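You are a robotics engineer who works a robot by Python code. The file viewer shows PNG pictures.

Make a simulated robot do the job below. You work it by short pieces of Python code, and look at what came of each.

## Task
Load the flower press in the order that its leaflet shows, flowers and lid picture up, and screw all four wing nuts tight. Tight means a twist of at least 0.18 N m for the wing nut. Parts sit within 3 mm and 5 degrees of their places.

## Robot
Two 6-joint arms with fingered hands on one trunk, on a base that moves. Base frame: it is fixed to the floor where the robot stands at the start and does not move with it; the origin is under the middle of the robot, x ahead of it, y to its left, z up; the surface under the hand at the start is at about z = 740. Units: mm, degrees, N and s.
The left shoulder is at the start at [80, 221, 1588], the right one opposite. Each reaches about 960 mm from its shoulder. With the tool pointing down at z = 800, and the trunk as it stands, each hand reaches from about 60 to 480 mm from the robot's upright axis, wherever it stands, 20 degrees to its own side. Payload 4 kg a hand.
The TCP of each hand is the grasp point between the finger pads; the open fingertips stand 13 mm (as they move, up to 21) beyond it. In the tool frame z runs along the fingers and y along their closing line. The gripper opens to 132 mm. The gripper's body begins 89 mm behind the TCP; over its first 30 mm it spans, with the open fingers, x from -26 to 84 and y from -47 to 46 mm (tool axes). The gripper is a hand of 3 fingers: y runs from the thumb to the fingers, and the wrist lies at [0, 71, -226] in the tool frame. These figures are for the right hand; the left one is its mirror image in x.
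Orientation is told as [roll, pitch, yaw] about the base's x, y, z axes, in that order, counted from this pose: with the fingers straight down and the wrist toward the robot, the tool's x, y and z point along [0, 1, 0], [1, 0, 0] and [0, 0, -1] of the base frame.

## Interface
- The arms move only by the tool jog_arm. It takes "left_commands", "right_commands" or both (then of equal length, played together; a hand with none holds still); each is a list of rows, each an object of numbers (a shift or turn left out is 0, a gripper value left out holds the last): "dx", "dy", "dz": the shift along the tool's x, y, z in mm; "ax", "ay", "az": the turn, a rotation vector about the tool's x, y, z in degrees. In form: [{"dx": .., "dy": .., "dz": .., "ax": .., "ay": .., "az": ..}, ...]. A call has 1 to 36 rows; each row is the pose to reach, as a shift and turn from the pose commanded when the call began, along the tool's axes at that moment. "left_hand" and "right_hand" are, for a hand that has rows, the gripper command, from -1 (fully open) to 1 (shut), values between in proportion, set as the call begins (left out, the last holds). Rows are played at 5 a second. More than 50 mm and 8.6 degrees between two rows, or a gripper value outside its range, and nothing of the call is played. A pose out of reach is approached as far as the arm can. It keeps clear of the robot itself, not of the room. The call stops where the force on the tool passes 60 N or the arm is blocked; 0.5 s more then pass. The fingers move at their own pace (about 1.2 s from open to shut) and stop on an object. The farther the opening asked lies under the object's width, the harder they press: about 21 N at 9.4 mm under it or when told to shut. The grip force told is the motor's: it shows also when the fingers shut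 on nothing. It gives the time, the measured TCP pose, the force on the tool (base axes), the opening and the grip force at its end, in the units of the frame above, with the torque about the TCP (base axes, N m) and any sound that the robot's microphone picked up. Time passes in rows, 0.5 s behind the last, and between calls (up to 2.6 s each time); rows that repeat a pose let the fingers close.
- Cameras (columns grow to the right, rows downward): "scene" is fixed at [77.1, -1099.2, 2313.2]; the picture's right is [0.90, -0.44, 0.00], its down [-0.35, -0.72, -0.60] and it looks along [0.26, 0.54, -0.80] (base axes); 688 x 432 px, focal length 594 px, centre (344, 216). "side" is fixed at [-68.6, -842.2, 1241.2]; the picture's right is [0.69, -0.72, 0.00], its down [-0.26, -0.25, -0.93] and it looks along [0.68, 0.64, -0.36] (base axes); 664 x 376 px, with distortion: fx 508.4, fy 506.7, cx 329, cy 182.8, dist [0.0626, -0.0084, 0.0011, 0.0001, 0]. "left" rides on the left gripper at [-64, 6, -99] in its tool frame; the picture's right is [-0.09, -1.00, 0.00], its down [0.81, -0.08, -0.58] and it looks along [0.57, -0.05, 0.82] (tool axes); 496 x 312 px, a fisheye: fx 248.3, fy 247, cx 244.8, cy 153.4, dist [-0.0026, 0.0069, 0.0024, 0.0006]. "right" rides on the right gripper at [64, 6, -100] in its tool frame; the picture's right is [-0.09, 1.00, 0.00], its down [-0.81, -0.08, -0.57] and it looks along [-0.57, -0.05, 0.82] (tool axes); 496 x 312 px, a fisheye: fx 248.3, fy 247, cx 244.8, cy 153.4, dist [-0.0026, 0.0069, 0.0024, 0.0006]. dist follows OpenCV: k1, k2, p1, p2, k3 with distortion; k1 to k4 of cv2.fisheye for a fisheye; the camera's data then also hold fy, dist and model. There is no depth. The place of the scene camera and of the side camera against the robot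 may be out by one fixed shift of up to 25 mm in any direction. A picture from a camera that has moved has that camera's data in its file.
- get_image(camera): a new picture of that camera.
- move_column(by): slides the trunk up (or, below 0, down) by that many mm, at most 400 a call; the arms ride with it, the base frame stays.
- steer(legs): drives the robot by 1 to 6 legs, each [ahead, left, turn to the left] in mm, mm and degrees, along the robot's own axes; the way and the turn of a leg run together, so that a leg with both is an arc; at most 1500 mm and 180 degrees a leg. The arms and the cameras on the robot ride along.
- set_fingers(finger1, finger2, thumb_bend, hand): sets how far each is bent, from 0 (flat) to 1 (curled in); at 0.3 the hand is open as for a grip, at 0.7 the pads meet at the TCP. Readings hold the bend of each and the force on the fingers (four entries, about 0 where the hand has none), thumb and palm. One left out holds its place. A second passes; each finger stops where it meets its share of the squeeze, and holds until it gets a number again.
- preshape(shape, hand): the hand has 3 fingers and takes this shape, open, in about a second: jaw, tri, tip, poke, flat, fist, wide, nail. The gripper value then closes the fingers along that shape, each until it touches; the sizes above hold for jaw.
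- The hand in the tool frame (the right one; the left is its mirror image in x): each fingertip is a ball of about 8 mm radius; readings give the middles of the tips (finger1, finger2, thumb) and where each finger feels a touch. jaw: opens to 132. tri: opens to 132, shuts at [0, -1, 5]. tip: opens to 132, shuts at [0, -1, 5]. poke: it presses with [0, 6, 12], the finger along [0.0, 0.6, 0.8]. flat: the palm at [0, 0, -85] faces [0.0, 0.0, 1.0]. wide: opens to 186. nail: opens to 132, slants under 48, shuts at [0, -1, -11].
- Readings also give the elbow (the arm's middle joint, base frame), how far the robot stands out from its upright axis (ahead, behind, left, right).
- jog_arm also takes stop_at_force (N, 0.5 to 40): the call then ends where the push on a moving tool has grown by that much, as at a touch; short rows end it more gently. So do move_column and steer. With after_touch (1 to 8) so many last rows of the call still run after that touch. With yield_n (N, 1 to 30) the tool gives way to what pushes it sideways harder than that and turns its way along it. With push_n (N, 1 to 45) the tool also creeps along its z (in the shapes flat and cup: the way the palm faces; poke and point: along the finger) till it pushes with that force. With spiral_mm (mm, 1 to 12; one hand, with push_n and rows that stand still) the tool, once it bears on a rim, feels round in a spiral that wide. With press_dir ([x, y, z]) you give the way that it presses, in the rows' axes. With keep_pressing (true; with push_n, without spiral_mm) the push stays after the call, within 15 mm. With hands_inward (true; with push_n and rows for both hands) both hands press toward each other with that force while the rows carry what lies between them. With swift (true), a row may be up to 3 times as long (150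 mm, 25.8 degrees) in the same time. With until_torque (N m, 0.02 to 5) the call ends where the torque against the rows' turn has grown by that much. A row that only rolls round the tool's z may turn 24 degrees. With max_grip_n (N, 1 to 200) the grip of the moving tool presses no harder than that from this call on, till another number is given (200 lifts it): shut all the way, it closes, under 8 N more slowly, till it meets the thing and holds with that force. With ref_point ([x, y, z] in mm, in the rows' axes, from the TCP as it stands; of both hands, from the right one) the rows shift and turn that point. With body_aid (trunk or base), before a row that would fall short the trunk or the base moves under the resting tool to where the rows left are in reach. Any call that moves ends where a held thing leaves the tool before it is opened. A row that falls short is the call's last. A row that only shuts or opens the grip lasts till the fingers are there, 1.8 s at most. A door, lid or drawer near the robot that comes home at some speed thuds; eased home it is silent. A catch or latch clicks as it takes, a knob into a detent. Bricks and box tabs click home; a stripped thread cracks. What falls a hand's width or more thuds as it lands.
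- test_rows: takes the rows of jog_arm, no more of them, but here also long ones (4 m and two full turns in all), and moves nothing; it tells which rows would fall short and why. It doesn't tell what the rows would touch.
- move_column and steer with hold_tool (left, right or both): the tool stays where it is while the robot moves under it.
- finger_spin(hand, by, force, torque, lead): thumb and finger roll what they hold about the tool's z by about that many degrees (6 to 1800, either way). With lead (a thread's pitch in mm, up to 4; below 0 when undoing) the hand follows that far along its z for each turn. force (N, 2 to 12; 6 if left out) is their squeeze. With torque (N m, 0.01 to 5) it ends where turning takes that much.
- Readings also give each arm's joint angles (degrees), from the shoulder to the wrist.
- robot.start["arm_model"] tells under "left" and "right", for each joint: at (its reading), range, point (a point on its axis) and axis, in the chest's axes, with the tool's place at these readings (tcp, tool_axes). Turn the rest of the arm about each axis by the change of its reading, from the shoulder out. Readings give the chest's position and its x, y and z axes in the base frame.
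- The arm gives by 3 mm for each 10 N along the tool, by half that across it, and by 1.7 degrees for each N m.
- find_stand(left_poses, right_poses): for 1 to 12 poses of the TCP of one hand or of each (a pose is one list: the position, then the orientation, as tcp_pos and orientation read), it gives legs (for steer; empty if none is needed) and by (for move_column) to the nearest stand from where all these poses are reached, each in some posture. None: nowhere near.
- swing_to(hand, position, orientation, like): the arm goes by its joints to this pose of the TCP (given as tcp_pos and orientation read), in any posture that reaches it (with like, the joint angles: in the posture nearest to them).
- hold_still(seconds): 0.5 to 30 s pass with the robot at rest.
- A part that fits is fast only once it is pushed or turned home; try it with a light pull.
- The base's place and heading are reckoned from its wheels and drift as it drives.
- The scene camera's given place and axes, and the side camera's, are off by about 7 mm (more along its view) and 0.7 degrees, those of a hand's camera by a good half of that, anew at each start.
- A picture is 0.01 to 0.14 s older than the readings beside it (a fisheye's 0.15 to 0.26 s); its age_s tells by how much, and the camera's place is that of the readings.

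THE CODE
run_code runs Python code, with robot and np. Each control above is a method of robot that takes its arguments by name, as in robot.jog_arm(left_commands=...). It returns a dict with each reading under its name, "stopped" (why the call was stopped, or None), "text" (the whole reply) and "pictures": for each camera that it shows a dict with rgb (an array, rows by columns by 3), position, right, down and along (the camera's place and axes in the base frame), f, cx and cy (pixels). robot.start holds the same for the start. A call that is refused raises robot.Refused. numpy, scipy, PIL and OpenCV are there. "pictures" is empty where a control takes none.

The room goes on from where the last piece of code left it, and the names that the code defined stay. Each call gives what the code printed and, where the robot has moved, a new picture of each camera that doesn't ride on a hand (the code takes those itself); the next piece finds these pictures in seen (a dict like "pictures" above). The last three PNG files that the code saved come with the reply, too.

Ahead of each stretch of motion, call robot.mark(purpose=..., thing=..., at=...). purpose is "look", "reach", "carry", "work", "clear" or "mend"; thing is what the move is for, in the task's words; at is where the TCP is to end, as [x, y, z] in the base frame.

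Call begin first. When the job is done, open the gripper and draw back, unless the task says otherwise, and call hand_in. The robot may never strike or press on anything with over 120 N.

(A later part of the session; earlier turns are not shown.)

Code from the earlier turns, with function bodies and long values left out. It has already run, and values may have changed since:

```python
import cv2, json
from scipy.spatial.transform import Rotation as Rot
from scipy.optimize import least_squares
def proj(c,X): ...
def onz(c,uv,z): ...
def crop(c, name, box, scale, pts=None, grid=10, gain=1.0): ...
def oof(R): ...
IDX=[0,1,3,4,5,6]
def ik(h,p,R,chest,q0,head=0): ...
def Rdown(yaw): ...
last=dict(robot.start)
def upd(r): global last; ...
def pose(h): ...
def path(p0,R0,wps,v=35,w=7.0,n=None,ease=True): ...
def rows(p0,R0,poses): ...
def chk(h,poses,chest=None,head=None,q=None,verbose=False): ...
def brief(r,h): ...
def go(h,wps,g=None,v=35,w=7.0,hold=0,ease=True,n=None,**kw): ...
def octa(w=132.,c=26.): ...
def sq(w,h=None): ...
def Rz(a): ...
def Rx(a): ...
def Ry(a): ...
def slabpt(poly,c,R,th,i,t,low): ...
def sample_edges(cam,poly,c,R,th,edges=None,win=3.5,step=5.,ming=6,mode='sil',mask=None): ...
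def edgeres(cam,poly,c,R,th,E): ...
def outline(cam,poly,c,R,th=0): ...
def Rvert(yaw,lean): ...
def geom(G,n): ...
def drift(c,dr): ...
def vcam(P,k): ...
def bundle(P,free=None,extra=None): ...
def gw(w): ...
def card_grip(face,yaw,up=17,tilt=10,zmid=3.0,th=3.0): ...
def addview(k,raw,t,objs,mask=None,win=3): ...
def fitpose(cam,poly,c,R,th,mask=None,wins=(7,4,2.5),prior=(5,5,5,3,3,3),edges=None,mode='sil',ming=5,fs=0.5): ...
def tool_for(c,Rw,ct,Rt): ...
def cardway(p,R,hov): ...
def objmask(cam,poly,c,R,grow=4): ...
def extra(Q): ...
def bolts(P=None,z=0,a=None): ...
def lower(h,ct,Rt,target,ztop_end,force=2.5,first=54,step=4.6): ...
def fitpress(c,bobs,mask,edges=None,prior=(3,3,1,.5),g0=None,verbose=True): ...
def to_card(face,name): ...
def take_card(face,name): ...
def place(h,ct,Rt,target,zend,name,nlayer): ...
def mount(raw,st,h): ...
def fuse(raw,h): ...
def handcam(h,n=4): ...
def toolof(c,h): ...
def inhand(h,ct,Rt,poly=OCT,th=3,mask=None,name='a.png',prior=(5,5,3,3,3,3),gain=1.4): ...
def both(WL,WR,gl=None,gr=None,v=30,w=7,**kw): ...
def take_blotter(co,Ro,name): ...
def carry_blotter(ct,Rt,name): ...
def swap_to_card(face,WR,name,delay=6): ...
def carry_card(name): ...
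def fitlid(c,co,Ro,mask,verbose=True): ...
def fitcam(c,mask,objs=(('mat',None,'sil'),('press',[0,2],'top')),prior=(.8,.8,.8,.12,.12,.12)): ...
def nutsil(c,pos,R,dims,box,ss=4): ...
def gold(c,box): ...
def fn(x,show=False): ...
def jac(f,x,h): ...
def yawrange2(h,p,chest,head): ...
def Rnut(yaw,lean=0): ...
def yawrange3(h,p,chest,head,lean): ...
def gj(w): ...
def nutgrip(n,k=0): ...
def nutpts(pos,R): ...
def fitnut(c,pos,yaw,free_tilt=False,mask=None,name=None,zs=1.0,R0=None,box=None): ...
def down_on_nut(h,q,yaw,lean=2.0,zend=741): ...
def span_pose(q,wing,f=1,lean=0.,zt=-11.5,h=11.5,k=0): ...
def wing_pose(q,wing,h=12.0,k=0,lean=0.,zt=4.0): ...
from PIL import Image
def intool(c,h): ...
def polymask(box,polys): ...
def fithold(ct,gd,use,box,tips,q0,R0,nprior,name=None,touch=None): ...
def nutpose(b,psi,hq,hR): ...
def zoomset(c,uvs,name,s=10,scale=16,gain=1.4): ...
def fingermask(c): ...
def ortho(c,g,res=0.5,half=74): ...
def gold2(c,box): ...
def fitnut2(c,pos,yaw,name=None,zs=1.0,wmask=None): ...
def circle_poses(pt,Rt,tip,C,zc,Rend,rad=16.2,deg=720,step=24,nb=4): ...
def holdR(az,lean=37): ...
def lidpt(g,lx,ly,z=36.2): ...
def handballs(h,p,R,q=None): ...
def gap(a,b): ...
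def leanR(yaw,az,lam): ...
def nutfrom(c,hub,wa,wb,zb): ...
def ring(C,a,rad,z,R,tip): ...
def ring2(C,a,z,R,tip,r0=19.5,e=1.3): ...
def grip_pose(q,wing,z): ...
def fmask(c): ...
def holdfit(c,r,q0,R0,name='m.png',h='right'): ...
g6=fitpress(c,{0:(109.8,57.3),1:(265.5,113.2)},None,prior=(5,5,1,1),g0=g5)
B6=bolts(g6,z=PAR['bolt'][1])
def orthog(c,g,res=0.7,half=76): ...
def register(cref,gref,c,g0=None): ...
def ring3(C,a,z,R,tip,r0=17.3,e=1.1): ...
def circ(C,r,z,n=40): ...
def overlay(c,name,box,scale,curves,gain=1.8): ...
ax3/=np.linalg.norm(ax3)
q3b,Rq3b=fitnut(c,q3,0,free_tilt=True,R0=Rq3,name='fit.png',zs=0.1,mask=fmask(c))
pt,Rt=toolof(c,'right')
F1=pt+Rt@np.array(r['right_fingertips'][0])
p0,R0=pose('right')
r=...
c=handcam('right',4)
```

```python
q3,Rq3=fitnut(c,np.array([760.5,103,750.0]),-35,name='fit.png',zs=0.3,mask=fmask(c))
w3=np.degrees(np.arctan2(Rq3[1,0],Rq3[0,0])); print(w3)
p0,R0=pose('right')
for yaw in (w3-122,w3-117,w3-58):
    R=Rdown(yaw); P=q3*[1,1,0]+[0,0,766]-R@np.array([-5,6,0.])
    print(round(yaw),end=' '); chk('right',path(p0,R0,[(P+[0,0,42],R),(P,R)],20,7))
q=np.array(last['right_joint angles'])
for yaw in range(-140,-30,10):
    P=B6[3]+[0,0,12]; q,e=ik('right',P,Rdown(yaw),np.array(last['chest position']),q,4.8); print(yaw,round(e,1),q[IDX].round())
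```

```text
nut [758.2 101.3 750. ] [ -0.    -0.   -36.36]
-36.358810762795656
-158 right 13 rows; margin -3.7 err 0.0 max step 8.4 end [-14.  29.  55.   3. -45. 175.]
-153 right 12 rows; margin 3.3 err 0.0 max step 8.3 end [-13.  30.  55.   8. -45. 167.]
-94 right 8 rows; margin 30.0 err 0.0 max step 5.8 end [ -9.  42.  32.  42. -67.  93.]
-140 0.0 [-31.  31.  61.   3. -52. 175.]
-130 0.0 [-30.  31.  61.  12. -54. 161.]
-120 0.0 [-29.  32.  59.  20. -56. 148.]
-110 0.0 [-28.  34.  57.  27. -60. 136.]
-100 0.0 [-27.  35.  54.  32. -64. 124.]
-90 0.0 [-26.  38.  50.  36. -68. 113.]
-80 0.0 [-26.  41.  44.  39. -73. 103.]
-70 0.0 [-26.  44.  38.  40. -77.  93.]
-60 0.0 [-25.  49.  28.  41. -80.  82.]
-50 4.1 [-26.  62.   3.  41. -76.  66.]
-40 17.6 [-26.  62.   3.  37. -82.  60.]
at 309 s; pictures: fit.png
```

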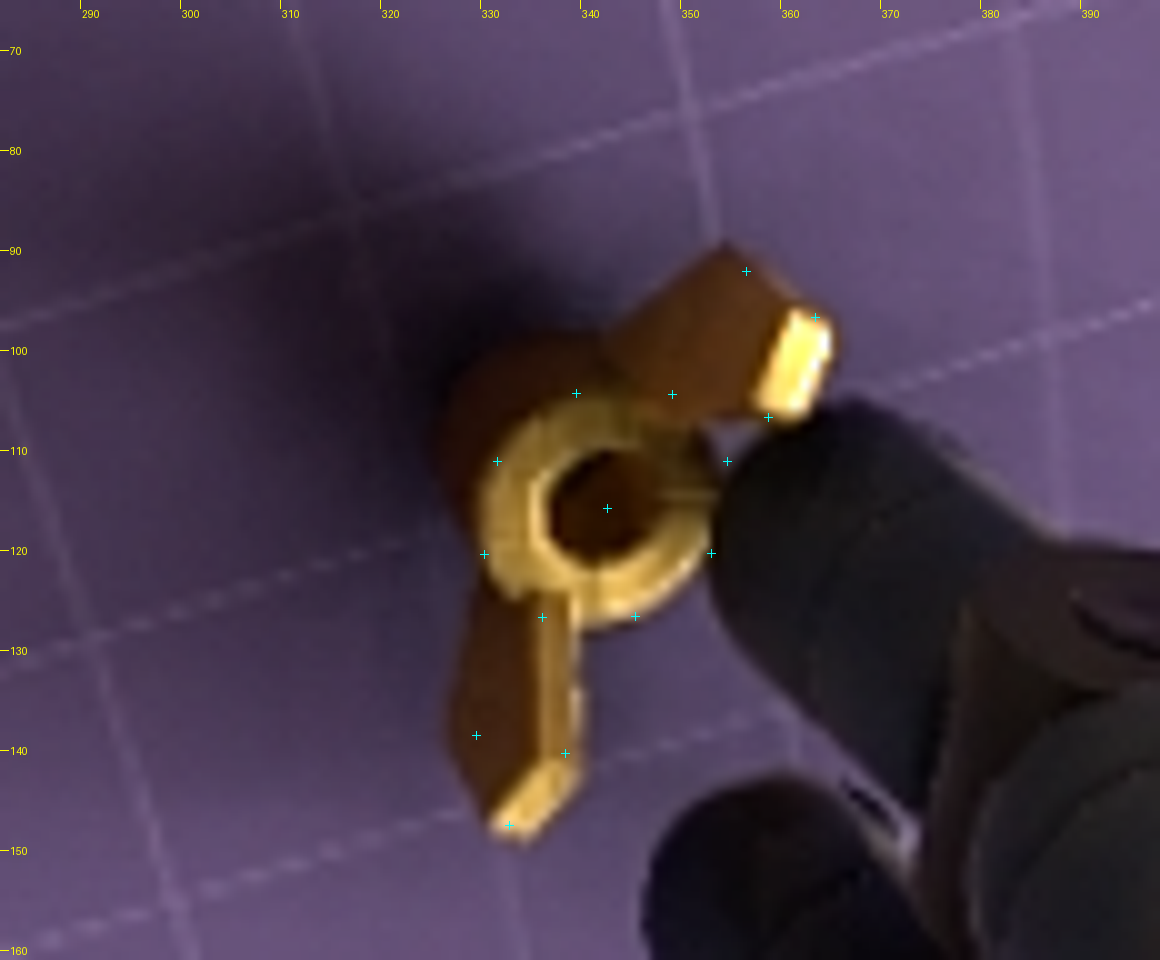

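```python
p0,R0=pose('right'); R=Rdown(w3-115); P=q3*[1,1,0]+[0,0,766+36]-R@np.array([-5,5.8,0.])
robot.mark(purpose='reach', thing='wing nut', at=list(map(float,P-[0,0,36])))
r=upd(robot.jog_arm(right_commands=rows(p0,R0,[(p0-ax3*2+[0,0,8],R0),(p0-ax3*2+[0,0,26],R0)])))
p0,R0=pose('right'); ps=path(p0,R0,[(P+[0,12,4],Rdown(w3-100)),(P,R)],25,8); chk('right',ps)
print(robot.test_rows(right_commands=rows(p0,R0,ps+[(P-[0,0,36],R)]))['text'][:300])
r=upd(robot.jog_arm(right_commands=rows(p0,R0,ps),right_hand=float(gj(32)))); brief(r,'right'); print(r['right_fingertips'],r['right_bend'])
r=upd(robot.set_fingers(finger1=0.68,finger2=0.605,thumb_bend=0.68,hand='right')); print(r['right_bend'],r['right_fingertips'])
c=handcam('right',6)
pos,Rn=fitnut(c,q3,w3,mask=fmask(c),name='fit.png',zs=0.3)
pt,Rt=toolof(c,'right'); nq=Rt.T@(pos-pt); nR=Rt.T@Rn; print('in tool',nq.round(2),np.degrees(np.arctan2(nR[1,0],nR[0,0])),pt)
```

```text
right 9 rows; margin 6.3 err 0.0 max step 8.1 end [-13.  29.  62.   9. -52. 166.]
every row is in reach
right fingertips at the last pose, as now bent (base frame): [[717.0, 60.0, 760.0], [706.0, 81.0, 760.0], [821.0, 130.0, 761.0]]
right t 312.0 stop None pos [766.5, 100.4, 800.4] ori [-0.3, 0.1, -151.2] F [-0.2, -0.3, 1.0] T [0.0, -0.02, -0.01] open 32.1 grip 0.1 ff [0.1, 0.0, 0.1, 0.0, 0.1, 0.0] q [-12.6, 27.7, 0.0, 64.1, 9.5, -52.6, 165.6]
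[[11.9, 22.5, 5.0], [-11.9, 24.0, 4.3], [-0.5, -25.4, 4.3]] [0.61, 0.6, 0.6]
[0.68, 0.6, 0.68] [[12.1, 11.6, 5.5], [-11.9, 24.0, 4.3], [0.5, -12.7, 3.5]]
  nut [759.91 102.47 750.04] [ -0.    -0.   -35.84]
in tool [-5.51  4.16 50.76] -25.358303657671872 [766.23  99.44 800.78]
at 313 s; pictures: scene, side, fit.png
```

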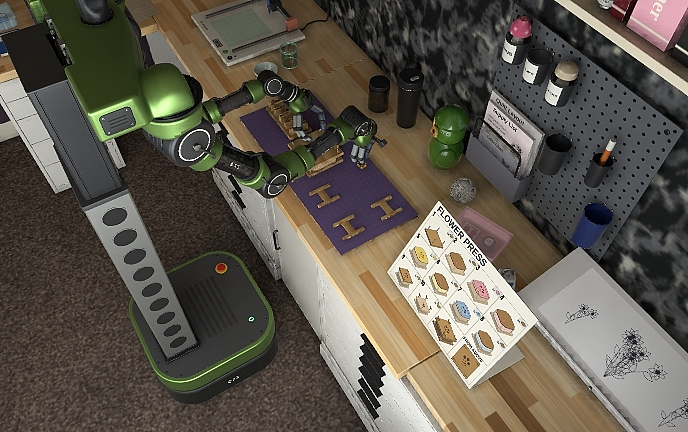

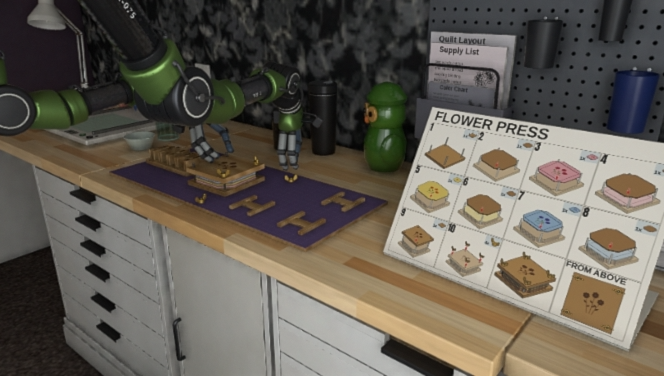

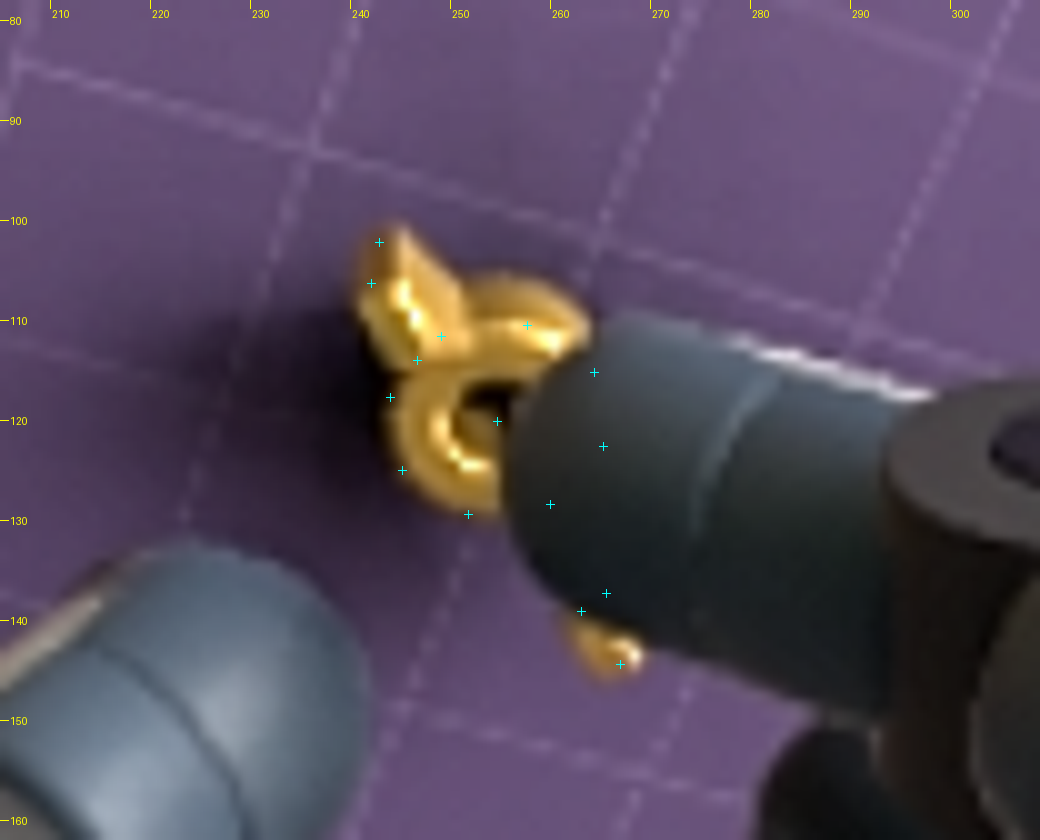

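```python
d=nq-np.array([-5.2,6.0,15.8])
cmds=[dict(dx=float(d[0]*min(1,z/16)),dy=float(d[1]*min(1,z/16)),dz=float(z),az=float(2.5*min(1,z/24))) for z in [7,16,24,d[2]-5,d[2]-1.5,d[2],d[2]]]
r=upd(robot.jog_arm(right_commands=cmds,stop_at_force=3)); brief(r,'right')
c=handcam('right',4)
pos,Rn=fitnut(c,pos,w3,mask=fmask(c),name='fit.png',zs=0.5)
pt,Rt=toolof(c,'right'); nq=Rt.T@(pos-pt); nR=Rt.T@Rn; print('in tool',nq.round(2),np.degrees(np.arctan2(nR[1,0],nR[0,0])),pt)
for nm,t in zip(['F1','F2','T'],[(11.8,5.2,3.3),(-12.2,21,4.5),(0.2,-6.5,3.0)]): print(nm,'contact',(nR.T@(np.array(t)-nq)).round(1))
```

```text
right t 315.0 stop None pos [766.4, 101.1, 766.8] ori [-0.2, 0.1, -153.6] F [0.0, -0.2, 0.5] T [0.0, 0.0, 0.01] open 11.5 grip 0.0 ff [0.0, 0.1, 0.1, 0.0, 0.1, 0.0] q [-12.9, 28.9, 0.0, 56.4, 8.1, -45.7, 167.9]
  nut [758.54 102.47 750.19] [  0.     0.   -36.68]
in tool [-5.09  6.1  16.15] -26.96743882940805 [766.27 100.54 766.33]
F1 contact [15.5 -6.9 12.8]
F2 contact [-13.1 -10.1  11.7]
T contact [10.5  8.8 13.1]
at 315 s; pictures: scene, side, fit.png
```

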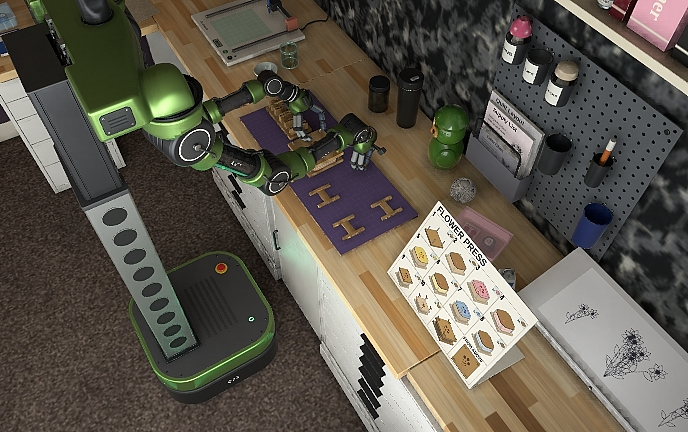

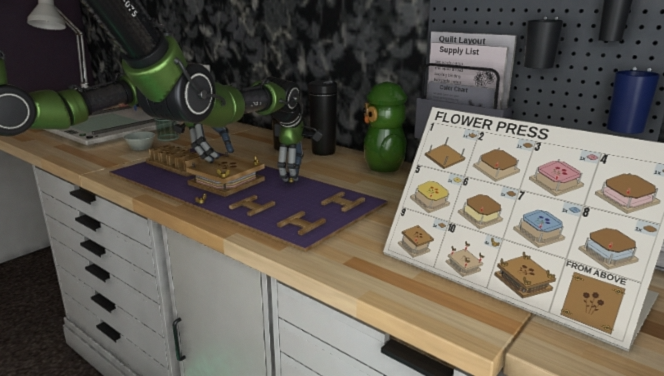

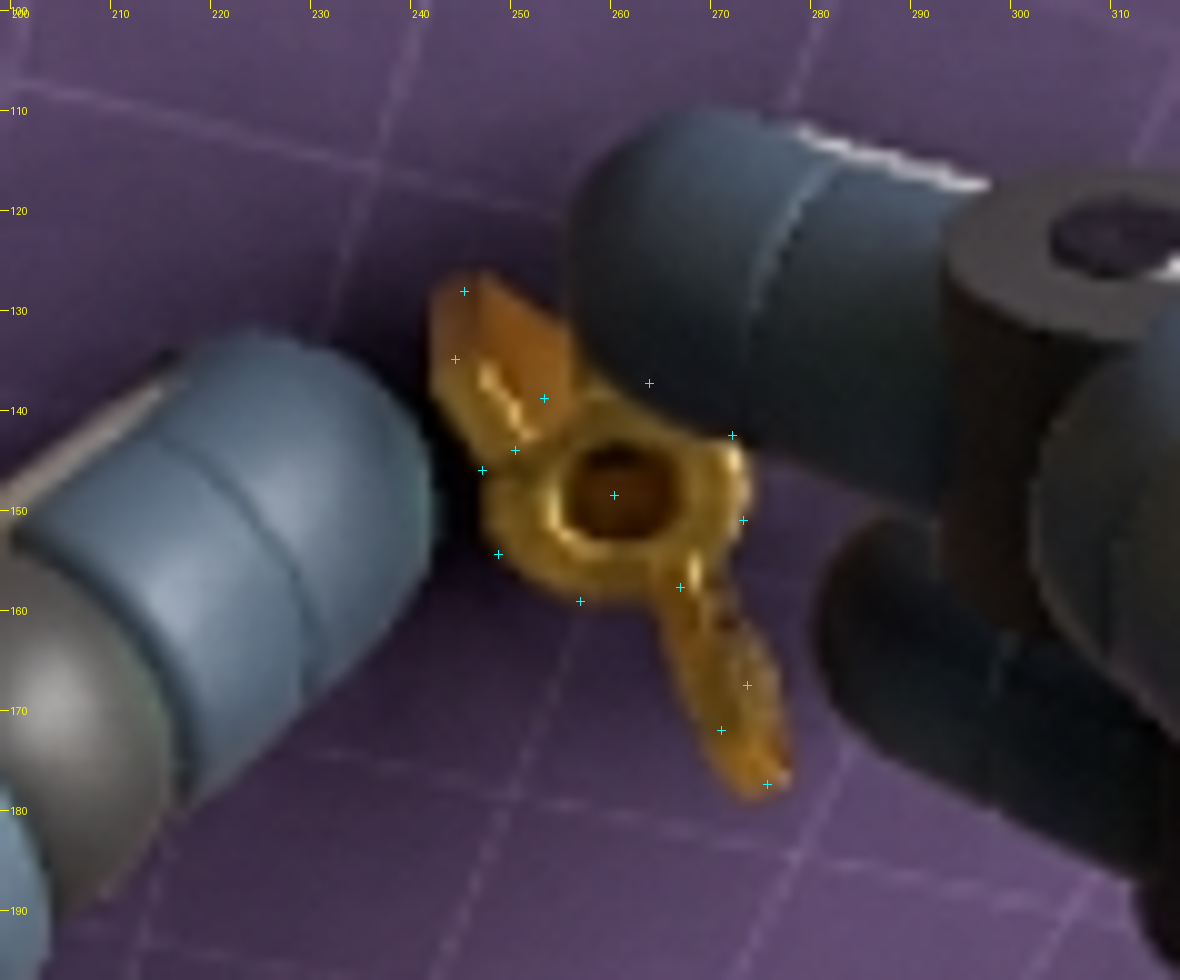

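```python
r=upd(robot.set_fingers(finger1=0.728,finger2=0.625,thumb_bend=0.72,hand='right')); brief(r,'right'); print(r['right_bend'],r['right_fingertips'],r.get('right_touch'))
c=handcam('right',4)
hq,hR=holdfit(c,r,nq+[0,0.8,-0.4],nR)
```

```text
right t 316.2 stop None pos [766.3, 101.2, 766.7] ori [-0.2, 0.1, -153.6] F [-0.4, -1.5, 0.2] T [-0.01, -0.02, 0.01] open 0.9 grip 5.5 ff [5.4, 0.7, 0.1, 0.0, 6.0, 0.0] q [-12.9, 28.8, 0.0, 56.3, 8.0, -45.7, 167.9]
[0.72, 0.61, 0.73] [[11.8, 4.8, 2.7], [-11.3, 21.7, 6.0], [0.0, -6.0, 2.7]] [[8.0, -0.2, 3.1], [-15.7, 15.7, 4.9], [4.0, -1.3, 3.1]]
n [0.62 0.78 0.06]
base [-5.44  6.85 15.2 ] axis up [ 0.04  0.02 -1.  ] wing [ 0.82 -0.57  0.02] x [-0.35 -0.05 -0.55  1.23 -2.46 -8.11]
   F1 [15.  -7.7 13.1]
   F2 [-13.5  -8.4   9.2]
   T [11.6  7.9 12.5]
  touch F1 [14.8 -1.5 12.5]
  touch F2 [-13.7  -1.   10. ]
  touch T [12.1  1.7 12.3]
at 316 s; pictures: scene, side, m.png
```

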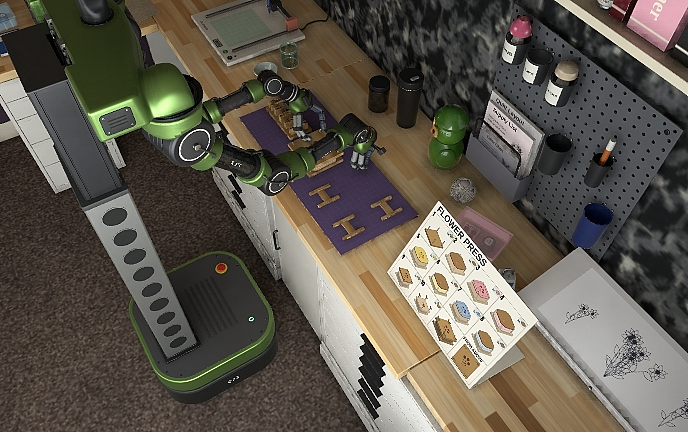

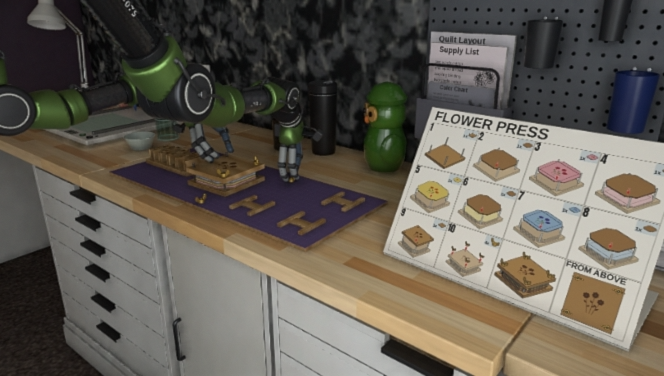

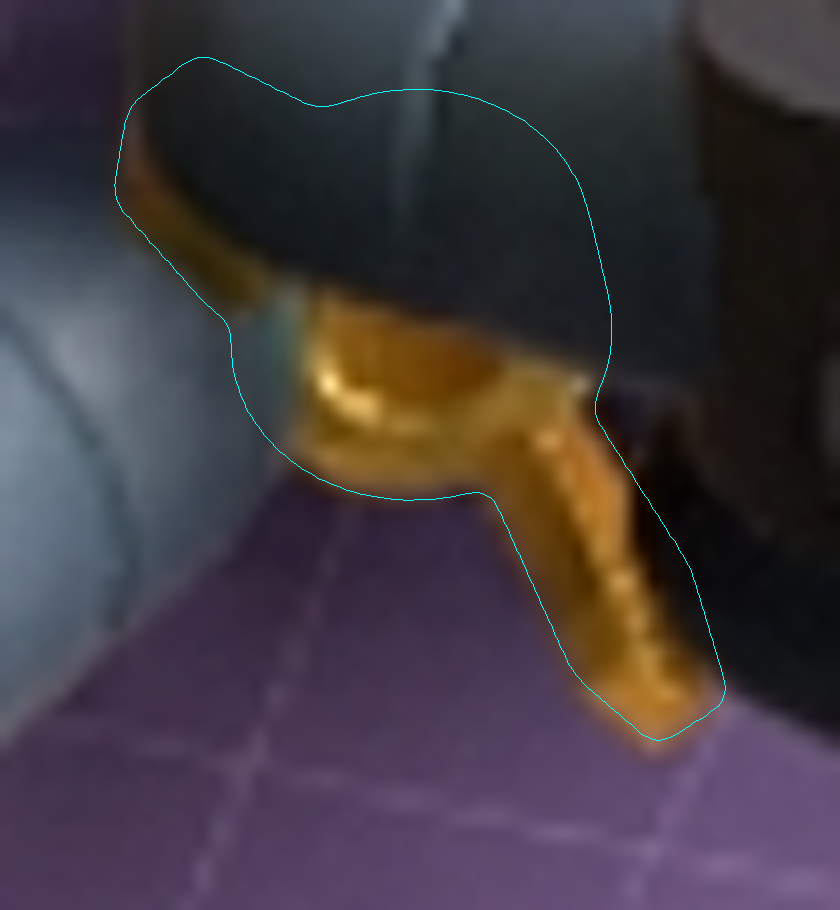

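```python
hq=np.array([-5.0,7.1,15.3]); hR=Rot.from_rotvec(np.radians([0,0,-33.5])).as_matrix()@np.diag([1,-1,-1.])
print(hR.round(2))
Bn=B6[3]+[0.8,1.0,0]
pn,Rn_=pose('right'); psi=-66+123.5
P,R=nutpose(Bn+[0,0,32],psi,hq,hR); print(P,oof(R))
wr=[(pn+[0,0,42],Rdown(-146)),(np.array([745,165,853.]),Rdown(-115)),(P,R)]
psr=[(pn+[0,0,5],Rn_)]+path(pn+[0,0,5],Rn_,wr,28,7.5); 
pl,Rl=pose('left'); PL=np.array([625,465,885.]); RL=Rdown(-155)
psl=[(pl+[0,0,8],Rl)]+path(pl+[0,0,8],Rl,[(pl+[-3,25,38],Rl),(PL,RL)],34,6)
n=max(len(psr),len(psl))+1; psr+=[psr[-1]]*(n-len(psr)); psl+=[psl[-1]]*(n-len(psl))
q=chk('right',psr); chk('right',[nutpose(Bn-[0,0,6],psi-a,hq,hR) for a in range(0,66,10)],q=q); chk('left',psl)
print([round(gap(handballs('left',*a),handballs('right',*b))) for a,b in zip(psl,psr)])
print([round(gap(handballs('left',PL,RL),handballs('right',B6[0]+[0,0,z],Rdown(y)))) for y in(-40,-60,-90,-120) for z in (10,50)])
robot.mark(purpose='carry', thing='wing nut', at=list(map(float,P-[0,0,38])))
r=upd(robot.jog_arm(right_commands=rows(pn,Rn_,psr),left_commands=rows(pl,Rl,psl),left_hand=float(gw(108)))); brief(r,'right'); brief(r,'left'); print(r['right_fingertips'],r.get('right_touch'))
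c=handcam('right',6); cl=handcam('left',6)
crop(c,'r.png',(0,0,496,312),3,pts=proj(c,B6),gain=1.3)
crop(c,'r2.png',(200,80,330,200),9,pts=proj(c,np.vstack([B6,B6-[0,0,9.5]])),gain=1.6)
```

```text
[[ 0.83 -0.55  0.  ]
 [-0.55 -0.83  0.  ]
 [ 0.    0.   -1.  ]]
[689.52 290.59 853.31] [  0.   0. -66.]
right 16 rows; margin 4.1 err 0.0 max step 7.5 end [-26.  46.  40.  40. -83.  93.]
right 7 rows; margin 17.1 err 0.0 max step 14.8 end [-30.  34.  56.  16. -53. 155.]
left 16 rows; margin 3.7 err 0.0 max step 4.8 end [   8.   10.  103.   -8.  -74. -168.]
[149, 157, 174, 188, 193, 190, 186, 182, 177, 164, 147, 126, 105, 88, 80, 80]
[61, 57, 61, 57, 61, 57, 61, 57]
right t 320.5 stop None pos [692.5, 290.6, 851.9] ori [0.1, -0.2, -66.3] F [-0.2, -0.3, 0.7] T [-0.01, 0.0, -0.02] open 1.1 grip 6.7 ff [5.7, 0.9, 0.0, 0.1, 6.6, 0.0] q [-26.3, 44.1, 0.0, 44.4, 39.7, -84.0, 94.4]
left t 320.5 stop None pos [622.2, 463.7, 876.3] ori [-0.5, 1.4, -155.2] F [0.2, -0.5, -0.1] T [-0.04, 0.01, 0.03] open 106.9 grip 0.1 ff [0.0, 0.1, 0.0, 0.0, 0.1, 0.0] q [7.2, 8.1, 0.0, 104.9, -9.2, -72.5, -167.8]
[[11.8, 4.8, 2.7], [-11.3, 21.7, 6.0], [0.0, -6.0, 2.7]] [[8.7, -0.3, 2.6], [-15.5, 16.5, 4.8], [4.0, -1.2, 2.6]]
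at 321 s; pictures: scene, side, r.png, r2.png
```

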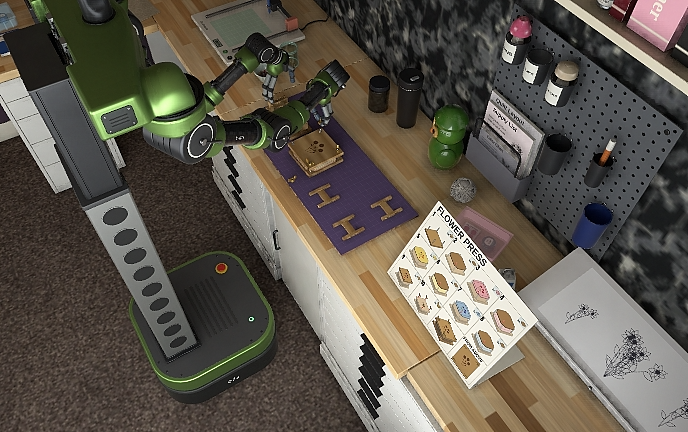

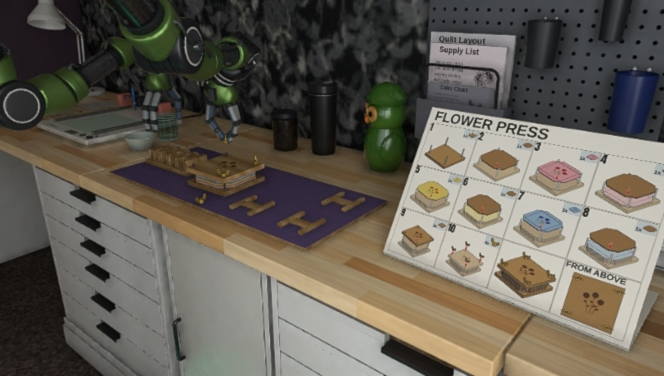

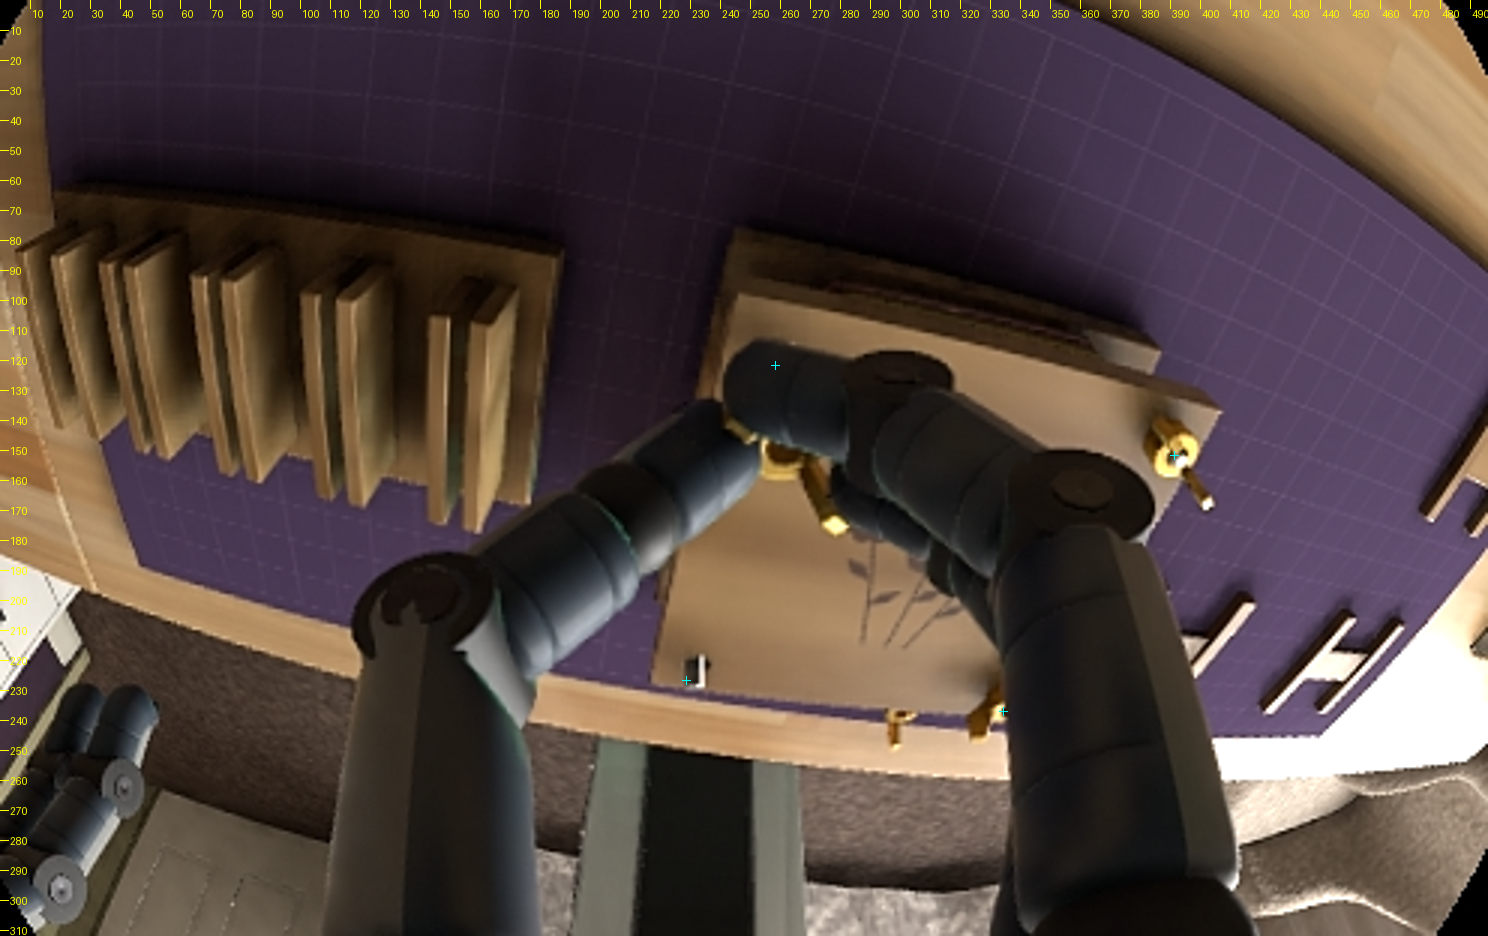

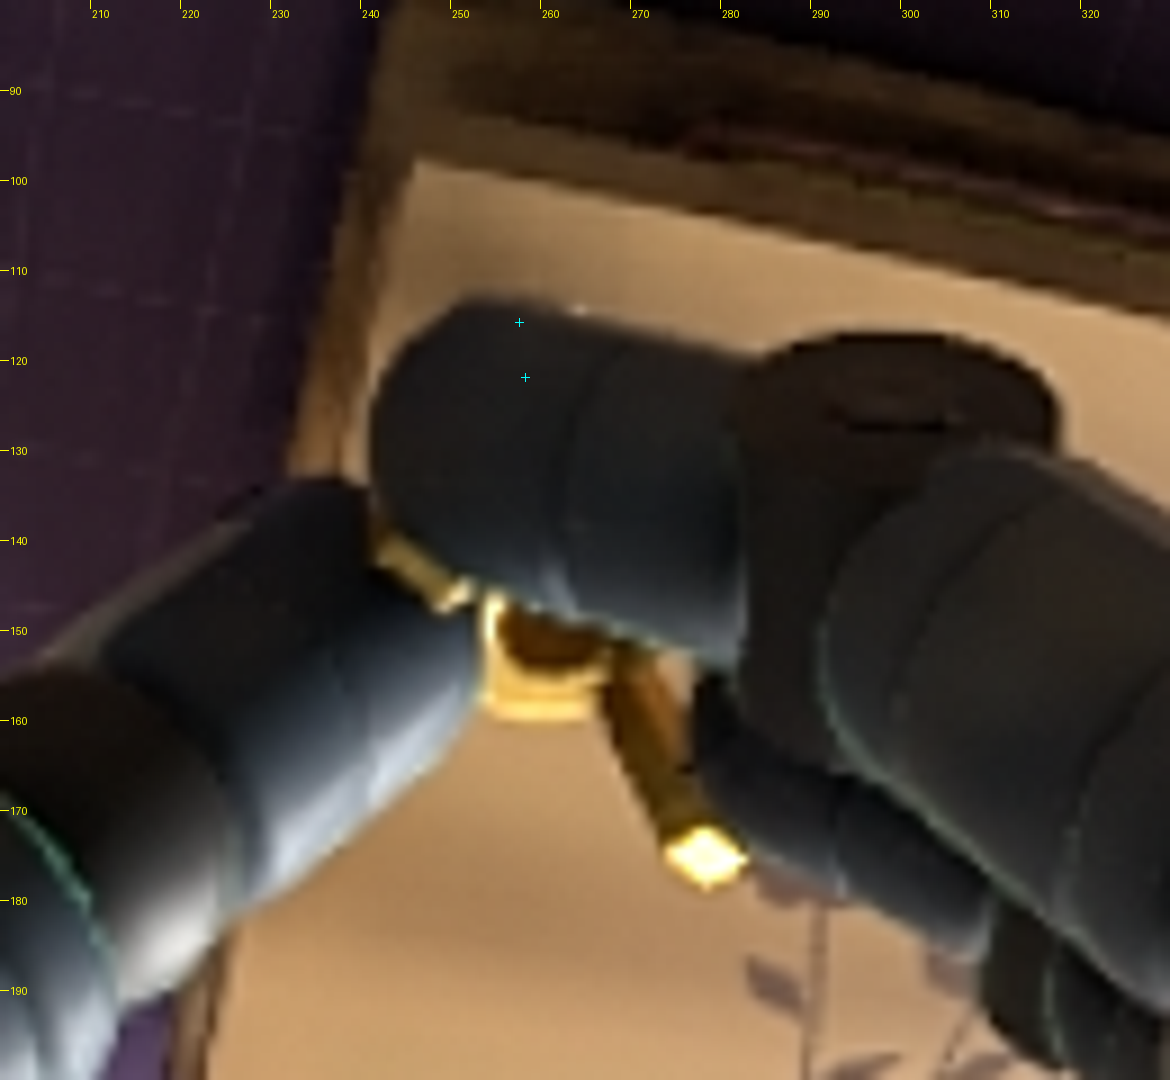

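```python
c_b3=c
zoomset(c,[(231,226),(393,153),(245,84),(385,118)],'z.png',s=12,scale=15,gain=2.2)
crop(cl,'l.png',(0,0,496,312),3,gain=1.3,pts=proj(cl,B6))
```

```text
at 321 s; pictures: tmp.png, z.png, l.png
```

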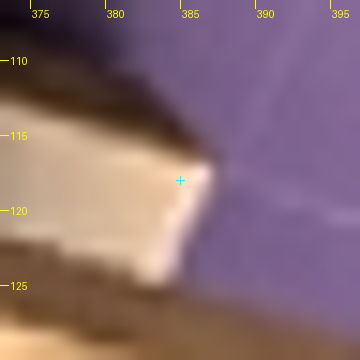

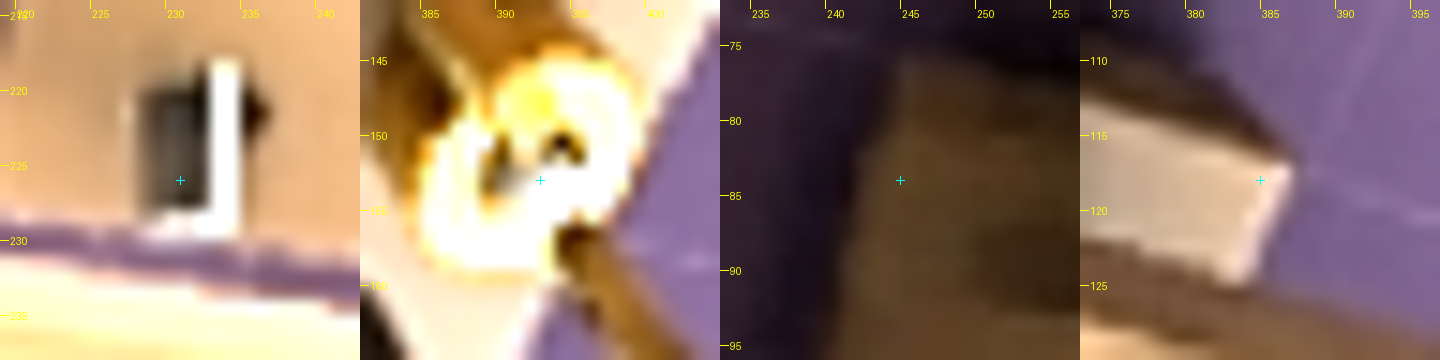

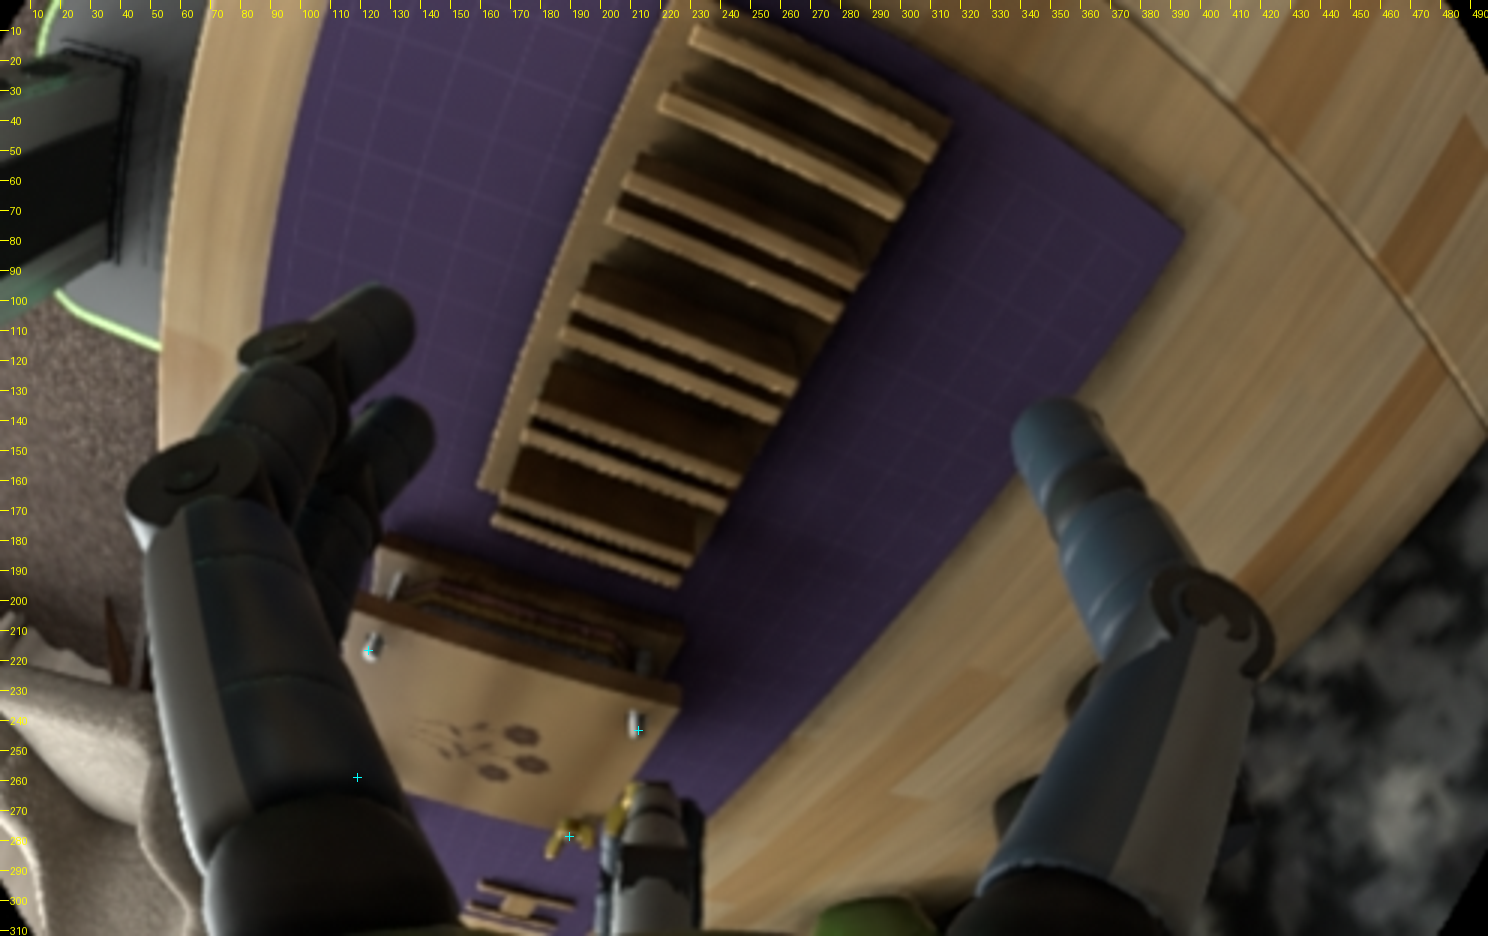

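```python
def fitpts(c,obs,g0,prior=(8,8,1.5,2)):
    f=lambda g: np.r_[np.concatenate([proj(c,g[:3]+Rz(g[3])@np.array(X,float))[0]-uv for X,uv in obs]),(g-g0)/np.array(prior)]
    s=least_squares(f,np.array(g0,float)); print('  press',s.x.round(2),s.fun[:-4].round(1)); return s.x
a=56.71; BT=45.55; BL=[(-a,a,BT),(-a,-a,BT),(a,-a,BT),(a,a,BT)]
g9=fitpts(c,[(BL[0],(231.4,228.6)),(BL[2],(392.5,153.6)),((70.2,70.2,0),(243.2,81.7)),((70.2,-70.2,0),(387.2,117.0))],g6)
B9=bolts(g9,z=BT); print(proj(c,[B9[3],B9[3]-[0,0,9.5]]))
pt,Rt=toolof(c,'right'); nb=pt+Rt@hq; print('bolt-nut',B9[3]-nb,'hub px',proj(c,nb+[0,0,7.1]))
print('lid corners',onz(c,[(246.2,97.8),(407,137.2),(216.8,228)],796.8),lidpt(g9,70.2,70.2),lidpt(g9,70.2,-70.2),lidpt(g9,-70.2,70.2))
```

```text
press [635.55 216.59 761.03   6.95] [-0.2  0.3 -0.2 -0.6  0.5  0.1 -0.2  0.2]
[[259.24 125.49]
 [258.54 119.13]]
bolt-nut [ -4.88  -1.97 -29.43] hub px [[262.41 149.2 ]]
lid corners [[697.54 293.15 796.8 ]
 [713.74 153.07 796.8 ]
 [556.54 277.02 796.8 ]] [696.74 294.77 797.23] [713.73 155.4  797.23] [557.37 277.79 797.23]
at 321 s; pictures: none, as the robot has not moved
```

```python
hq=np.array([-5.0,6.75,15.3]); nb=pt+Rt@hq; dv=B9[3]-nb
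p0,R0=pose('right'); P=p0+dv+[-0.5,0,4.0]
r=go('right',[(P+[0,0,10],R0),(P,R0)],v=9,hold=1)
c=handcam('right',6)
B_=bolts(g9,z=BT)
zoomset(c,proj(c,[B_[0],B_[2],lidpt(g9,70.2,70.2,0),lidpt(g9,70.2,-70.2,0)]),'z.png',s=12,scale=15,gain=2.0)
g10=register(c_b3,g9,c)
pt,Rt=toolof(c,'right'); nb=pt+Rt@hq; print('bolt-nut',bolts(g10,z=BT)[3]-nb)
```

```text
right t 322.3 stop None pos [686.3, 288.7, 825.8] ori [0.1, -0.2, -66.3] F [-0.9, 0.7, -1.2] T [-0.01, 0.0, -0.02] open 1.1 grip 6.8 ff [5.7, 0.9, 0.0, 0.0, 6.6, 0.0] q [-26.3, 43.8, 0.0, 40.9, 40.0, -81.0, 92.0]
  reg [ 0.22  0.38 -0.71 -0.09] 15858 0.1134 0.1066
bolt-nut [ 1.02 -0.03 -5.11]
at 322 s; pictures: scene, side, tmp.png, z.png
```

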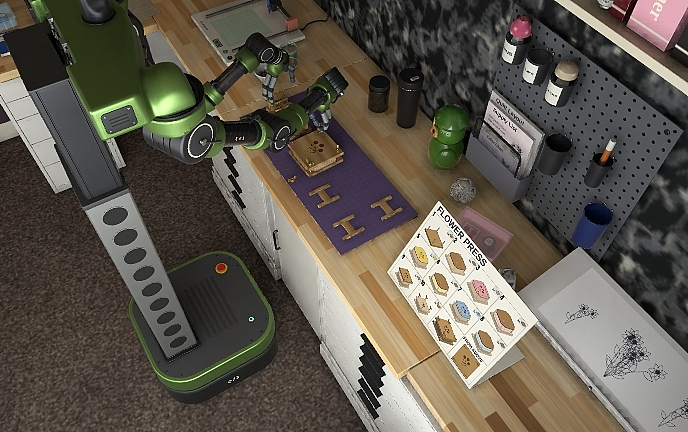

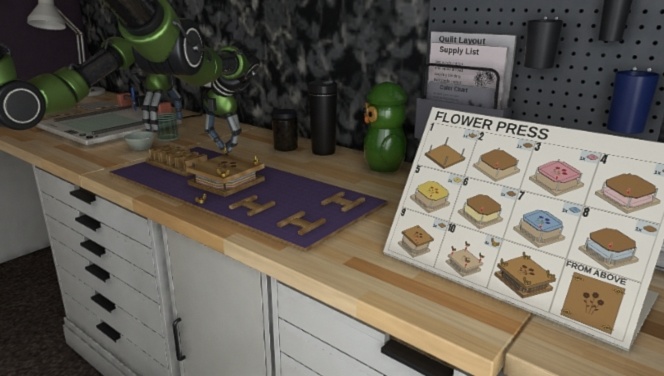

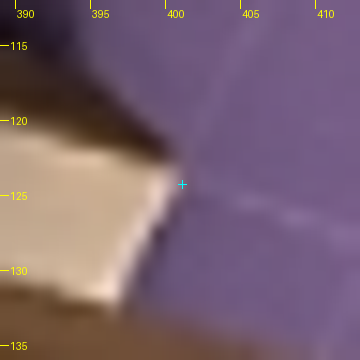

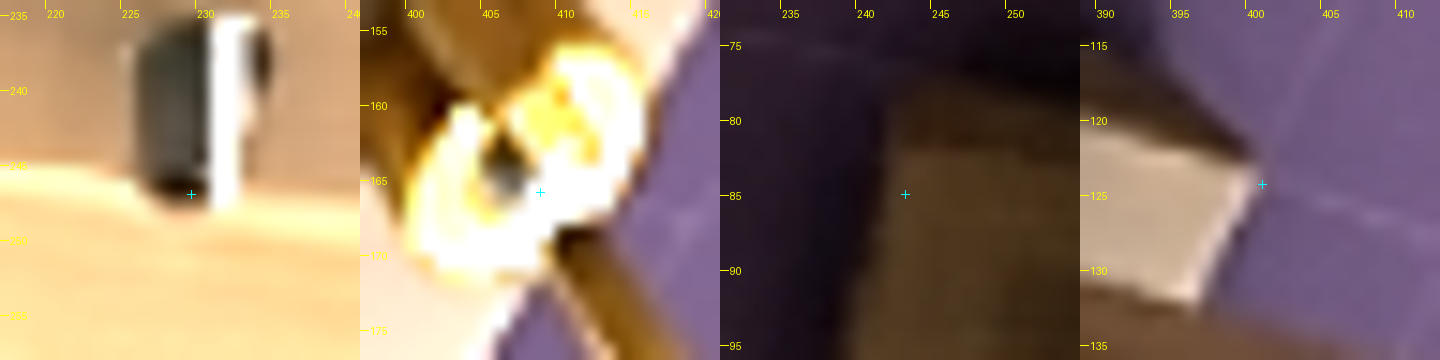

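```python
import inspect
print(hq,hR,BL,BT,g9,g10)
c=handcam('right')
Image.fromarray(cv2.resize(np.clip(np.asarray(c['rgb'],float)*1.5,0,255).astype(np.uint8),None,fx=2.5,fy=2.5,interpolation=cv2.INTER_CUBIC)).save('a.png')
```

```text
[-5.    6.75 15.3 ] [[ 0.83 -0.55  0.  ]
 [-0.55 -0.83  0.  ]
 [ 0.    0.   -1.  ]] [(-56.71, 56.71, 45.55), (-56.71, -56.71, 45.55), (56.71, -56.71, 45.55), (56.71, 56.71, 45.55)] 45.55 [635.55 216.59 761.03   6.95] [635.77 216.97 760.32   6.86]
at 322 s; pictures: a.png
```

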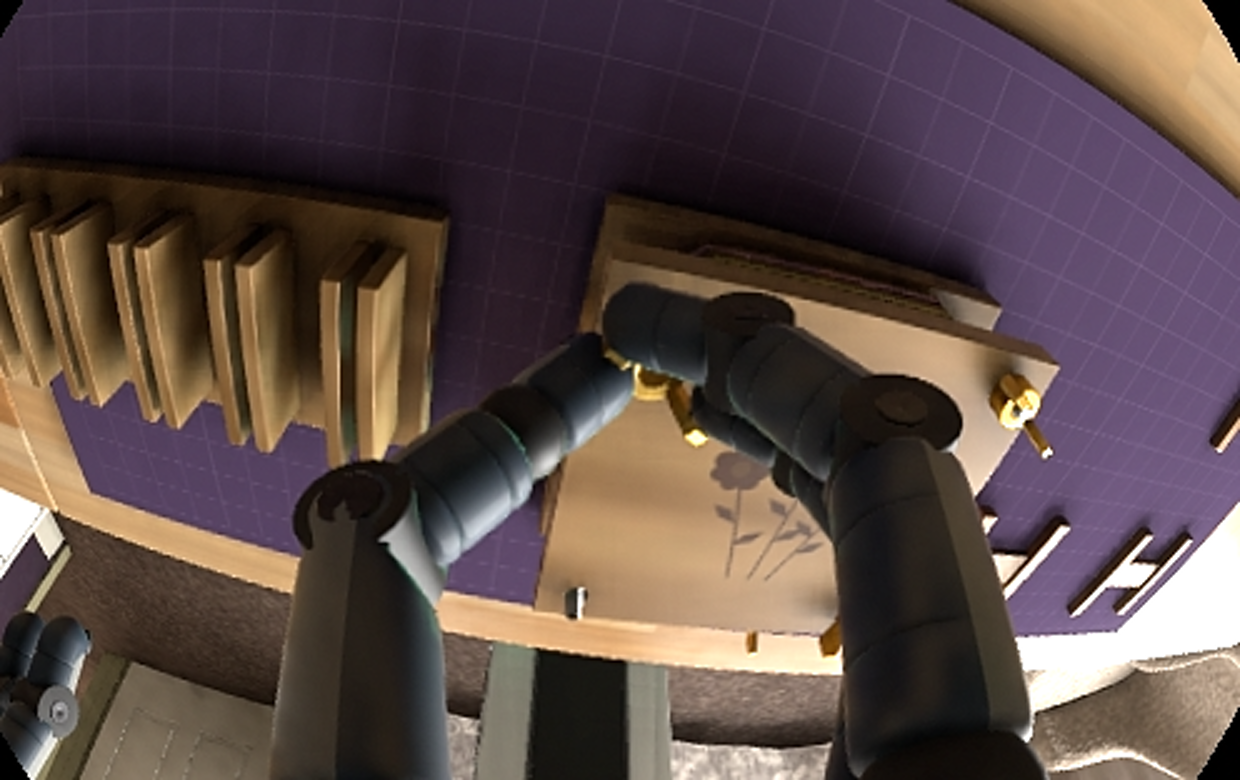

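```python
cl=handcam('left')
Image.fromarray(cv2.resize(np.clip(np.asarray(cl['rgb'],float)*1.5,0,255).astype(np.uint8),None,fx=2.5,fy=2.5,interpolation=cv2.INTER_CUBIC)).save('a.png')
p,R=pose('right'); q=p+R@hq
print(q, bolts(g9,z=BT), bolts(g10,z=BT))
print(proj(cl,[q,bolts(g9,z=BT)[3]]))
gg=fitpts(c,[(BL[0],(229.4,246.8)),(BL[2],(408,165.3))],g9)
print(bolts(gg,z=BT)[3]-q)
cs=robot.get_image(camera='side')['pictures']['side']
print(proj(cs,[q]))
u=proj(cs,[q])[0].astype(int)
crop(cs,'b.png',(u[0]-60,u[1]-40,u[0]+60,u[1]+40),9,gain=1.3)
```

```text
[684.48 280.47 810.51] [[572.39 266.03 806.58]
 [586.12 153.44 806.58]
 [698.7  167.16 806.58]
 [684.98 279.75 806.58]] [[572.69 266.5  805.87]
 [586.23 153.9  805.87]
 [698.84 167.44 805.87]
 [685.3  280.05 805.87]]
[[210.27 246.06]
 [210.59 243.86]]
  press [635.3  217.18 760.69   7.19] [-0.1  0.1  0.1  0. ]
[-0.01  0.07 -4.27]
[[221.45 156.91]]
at 322 s; pictures: a.png, b.png
```

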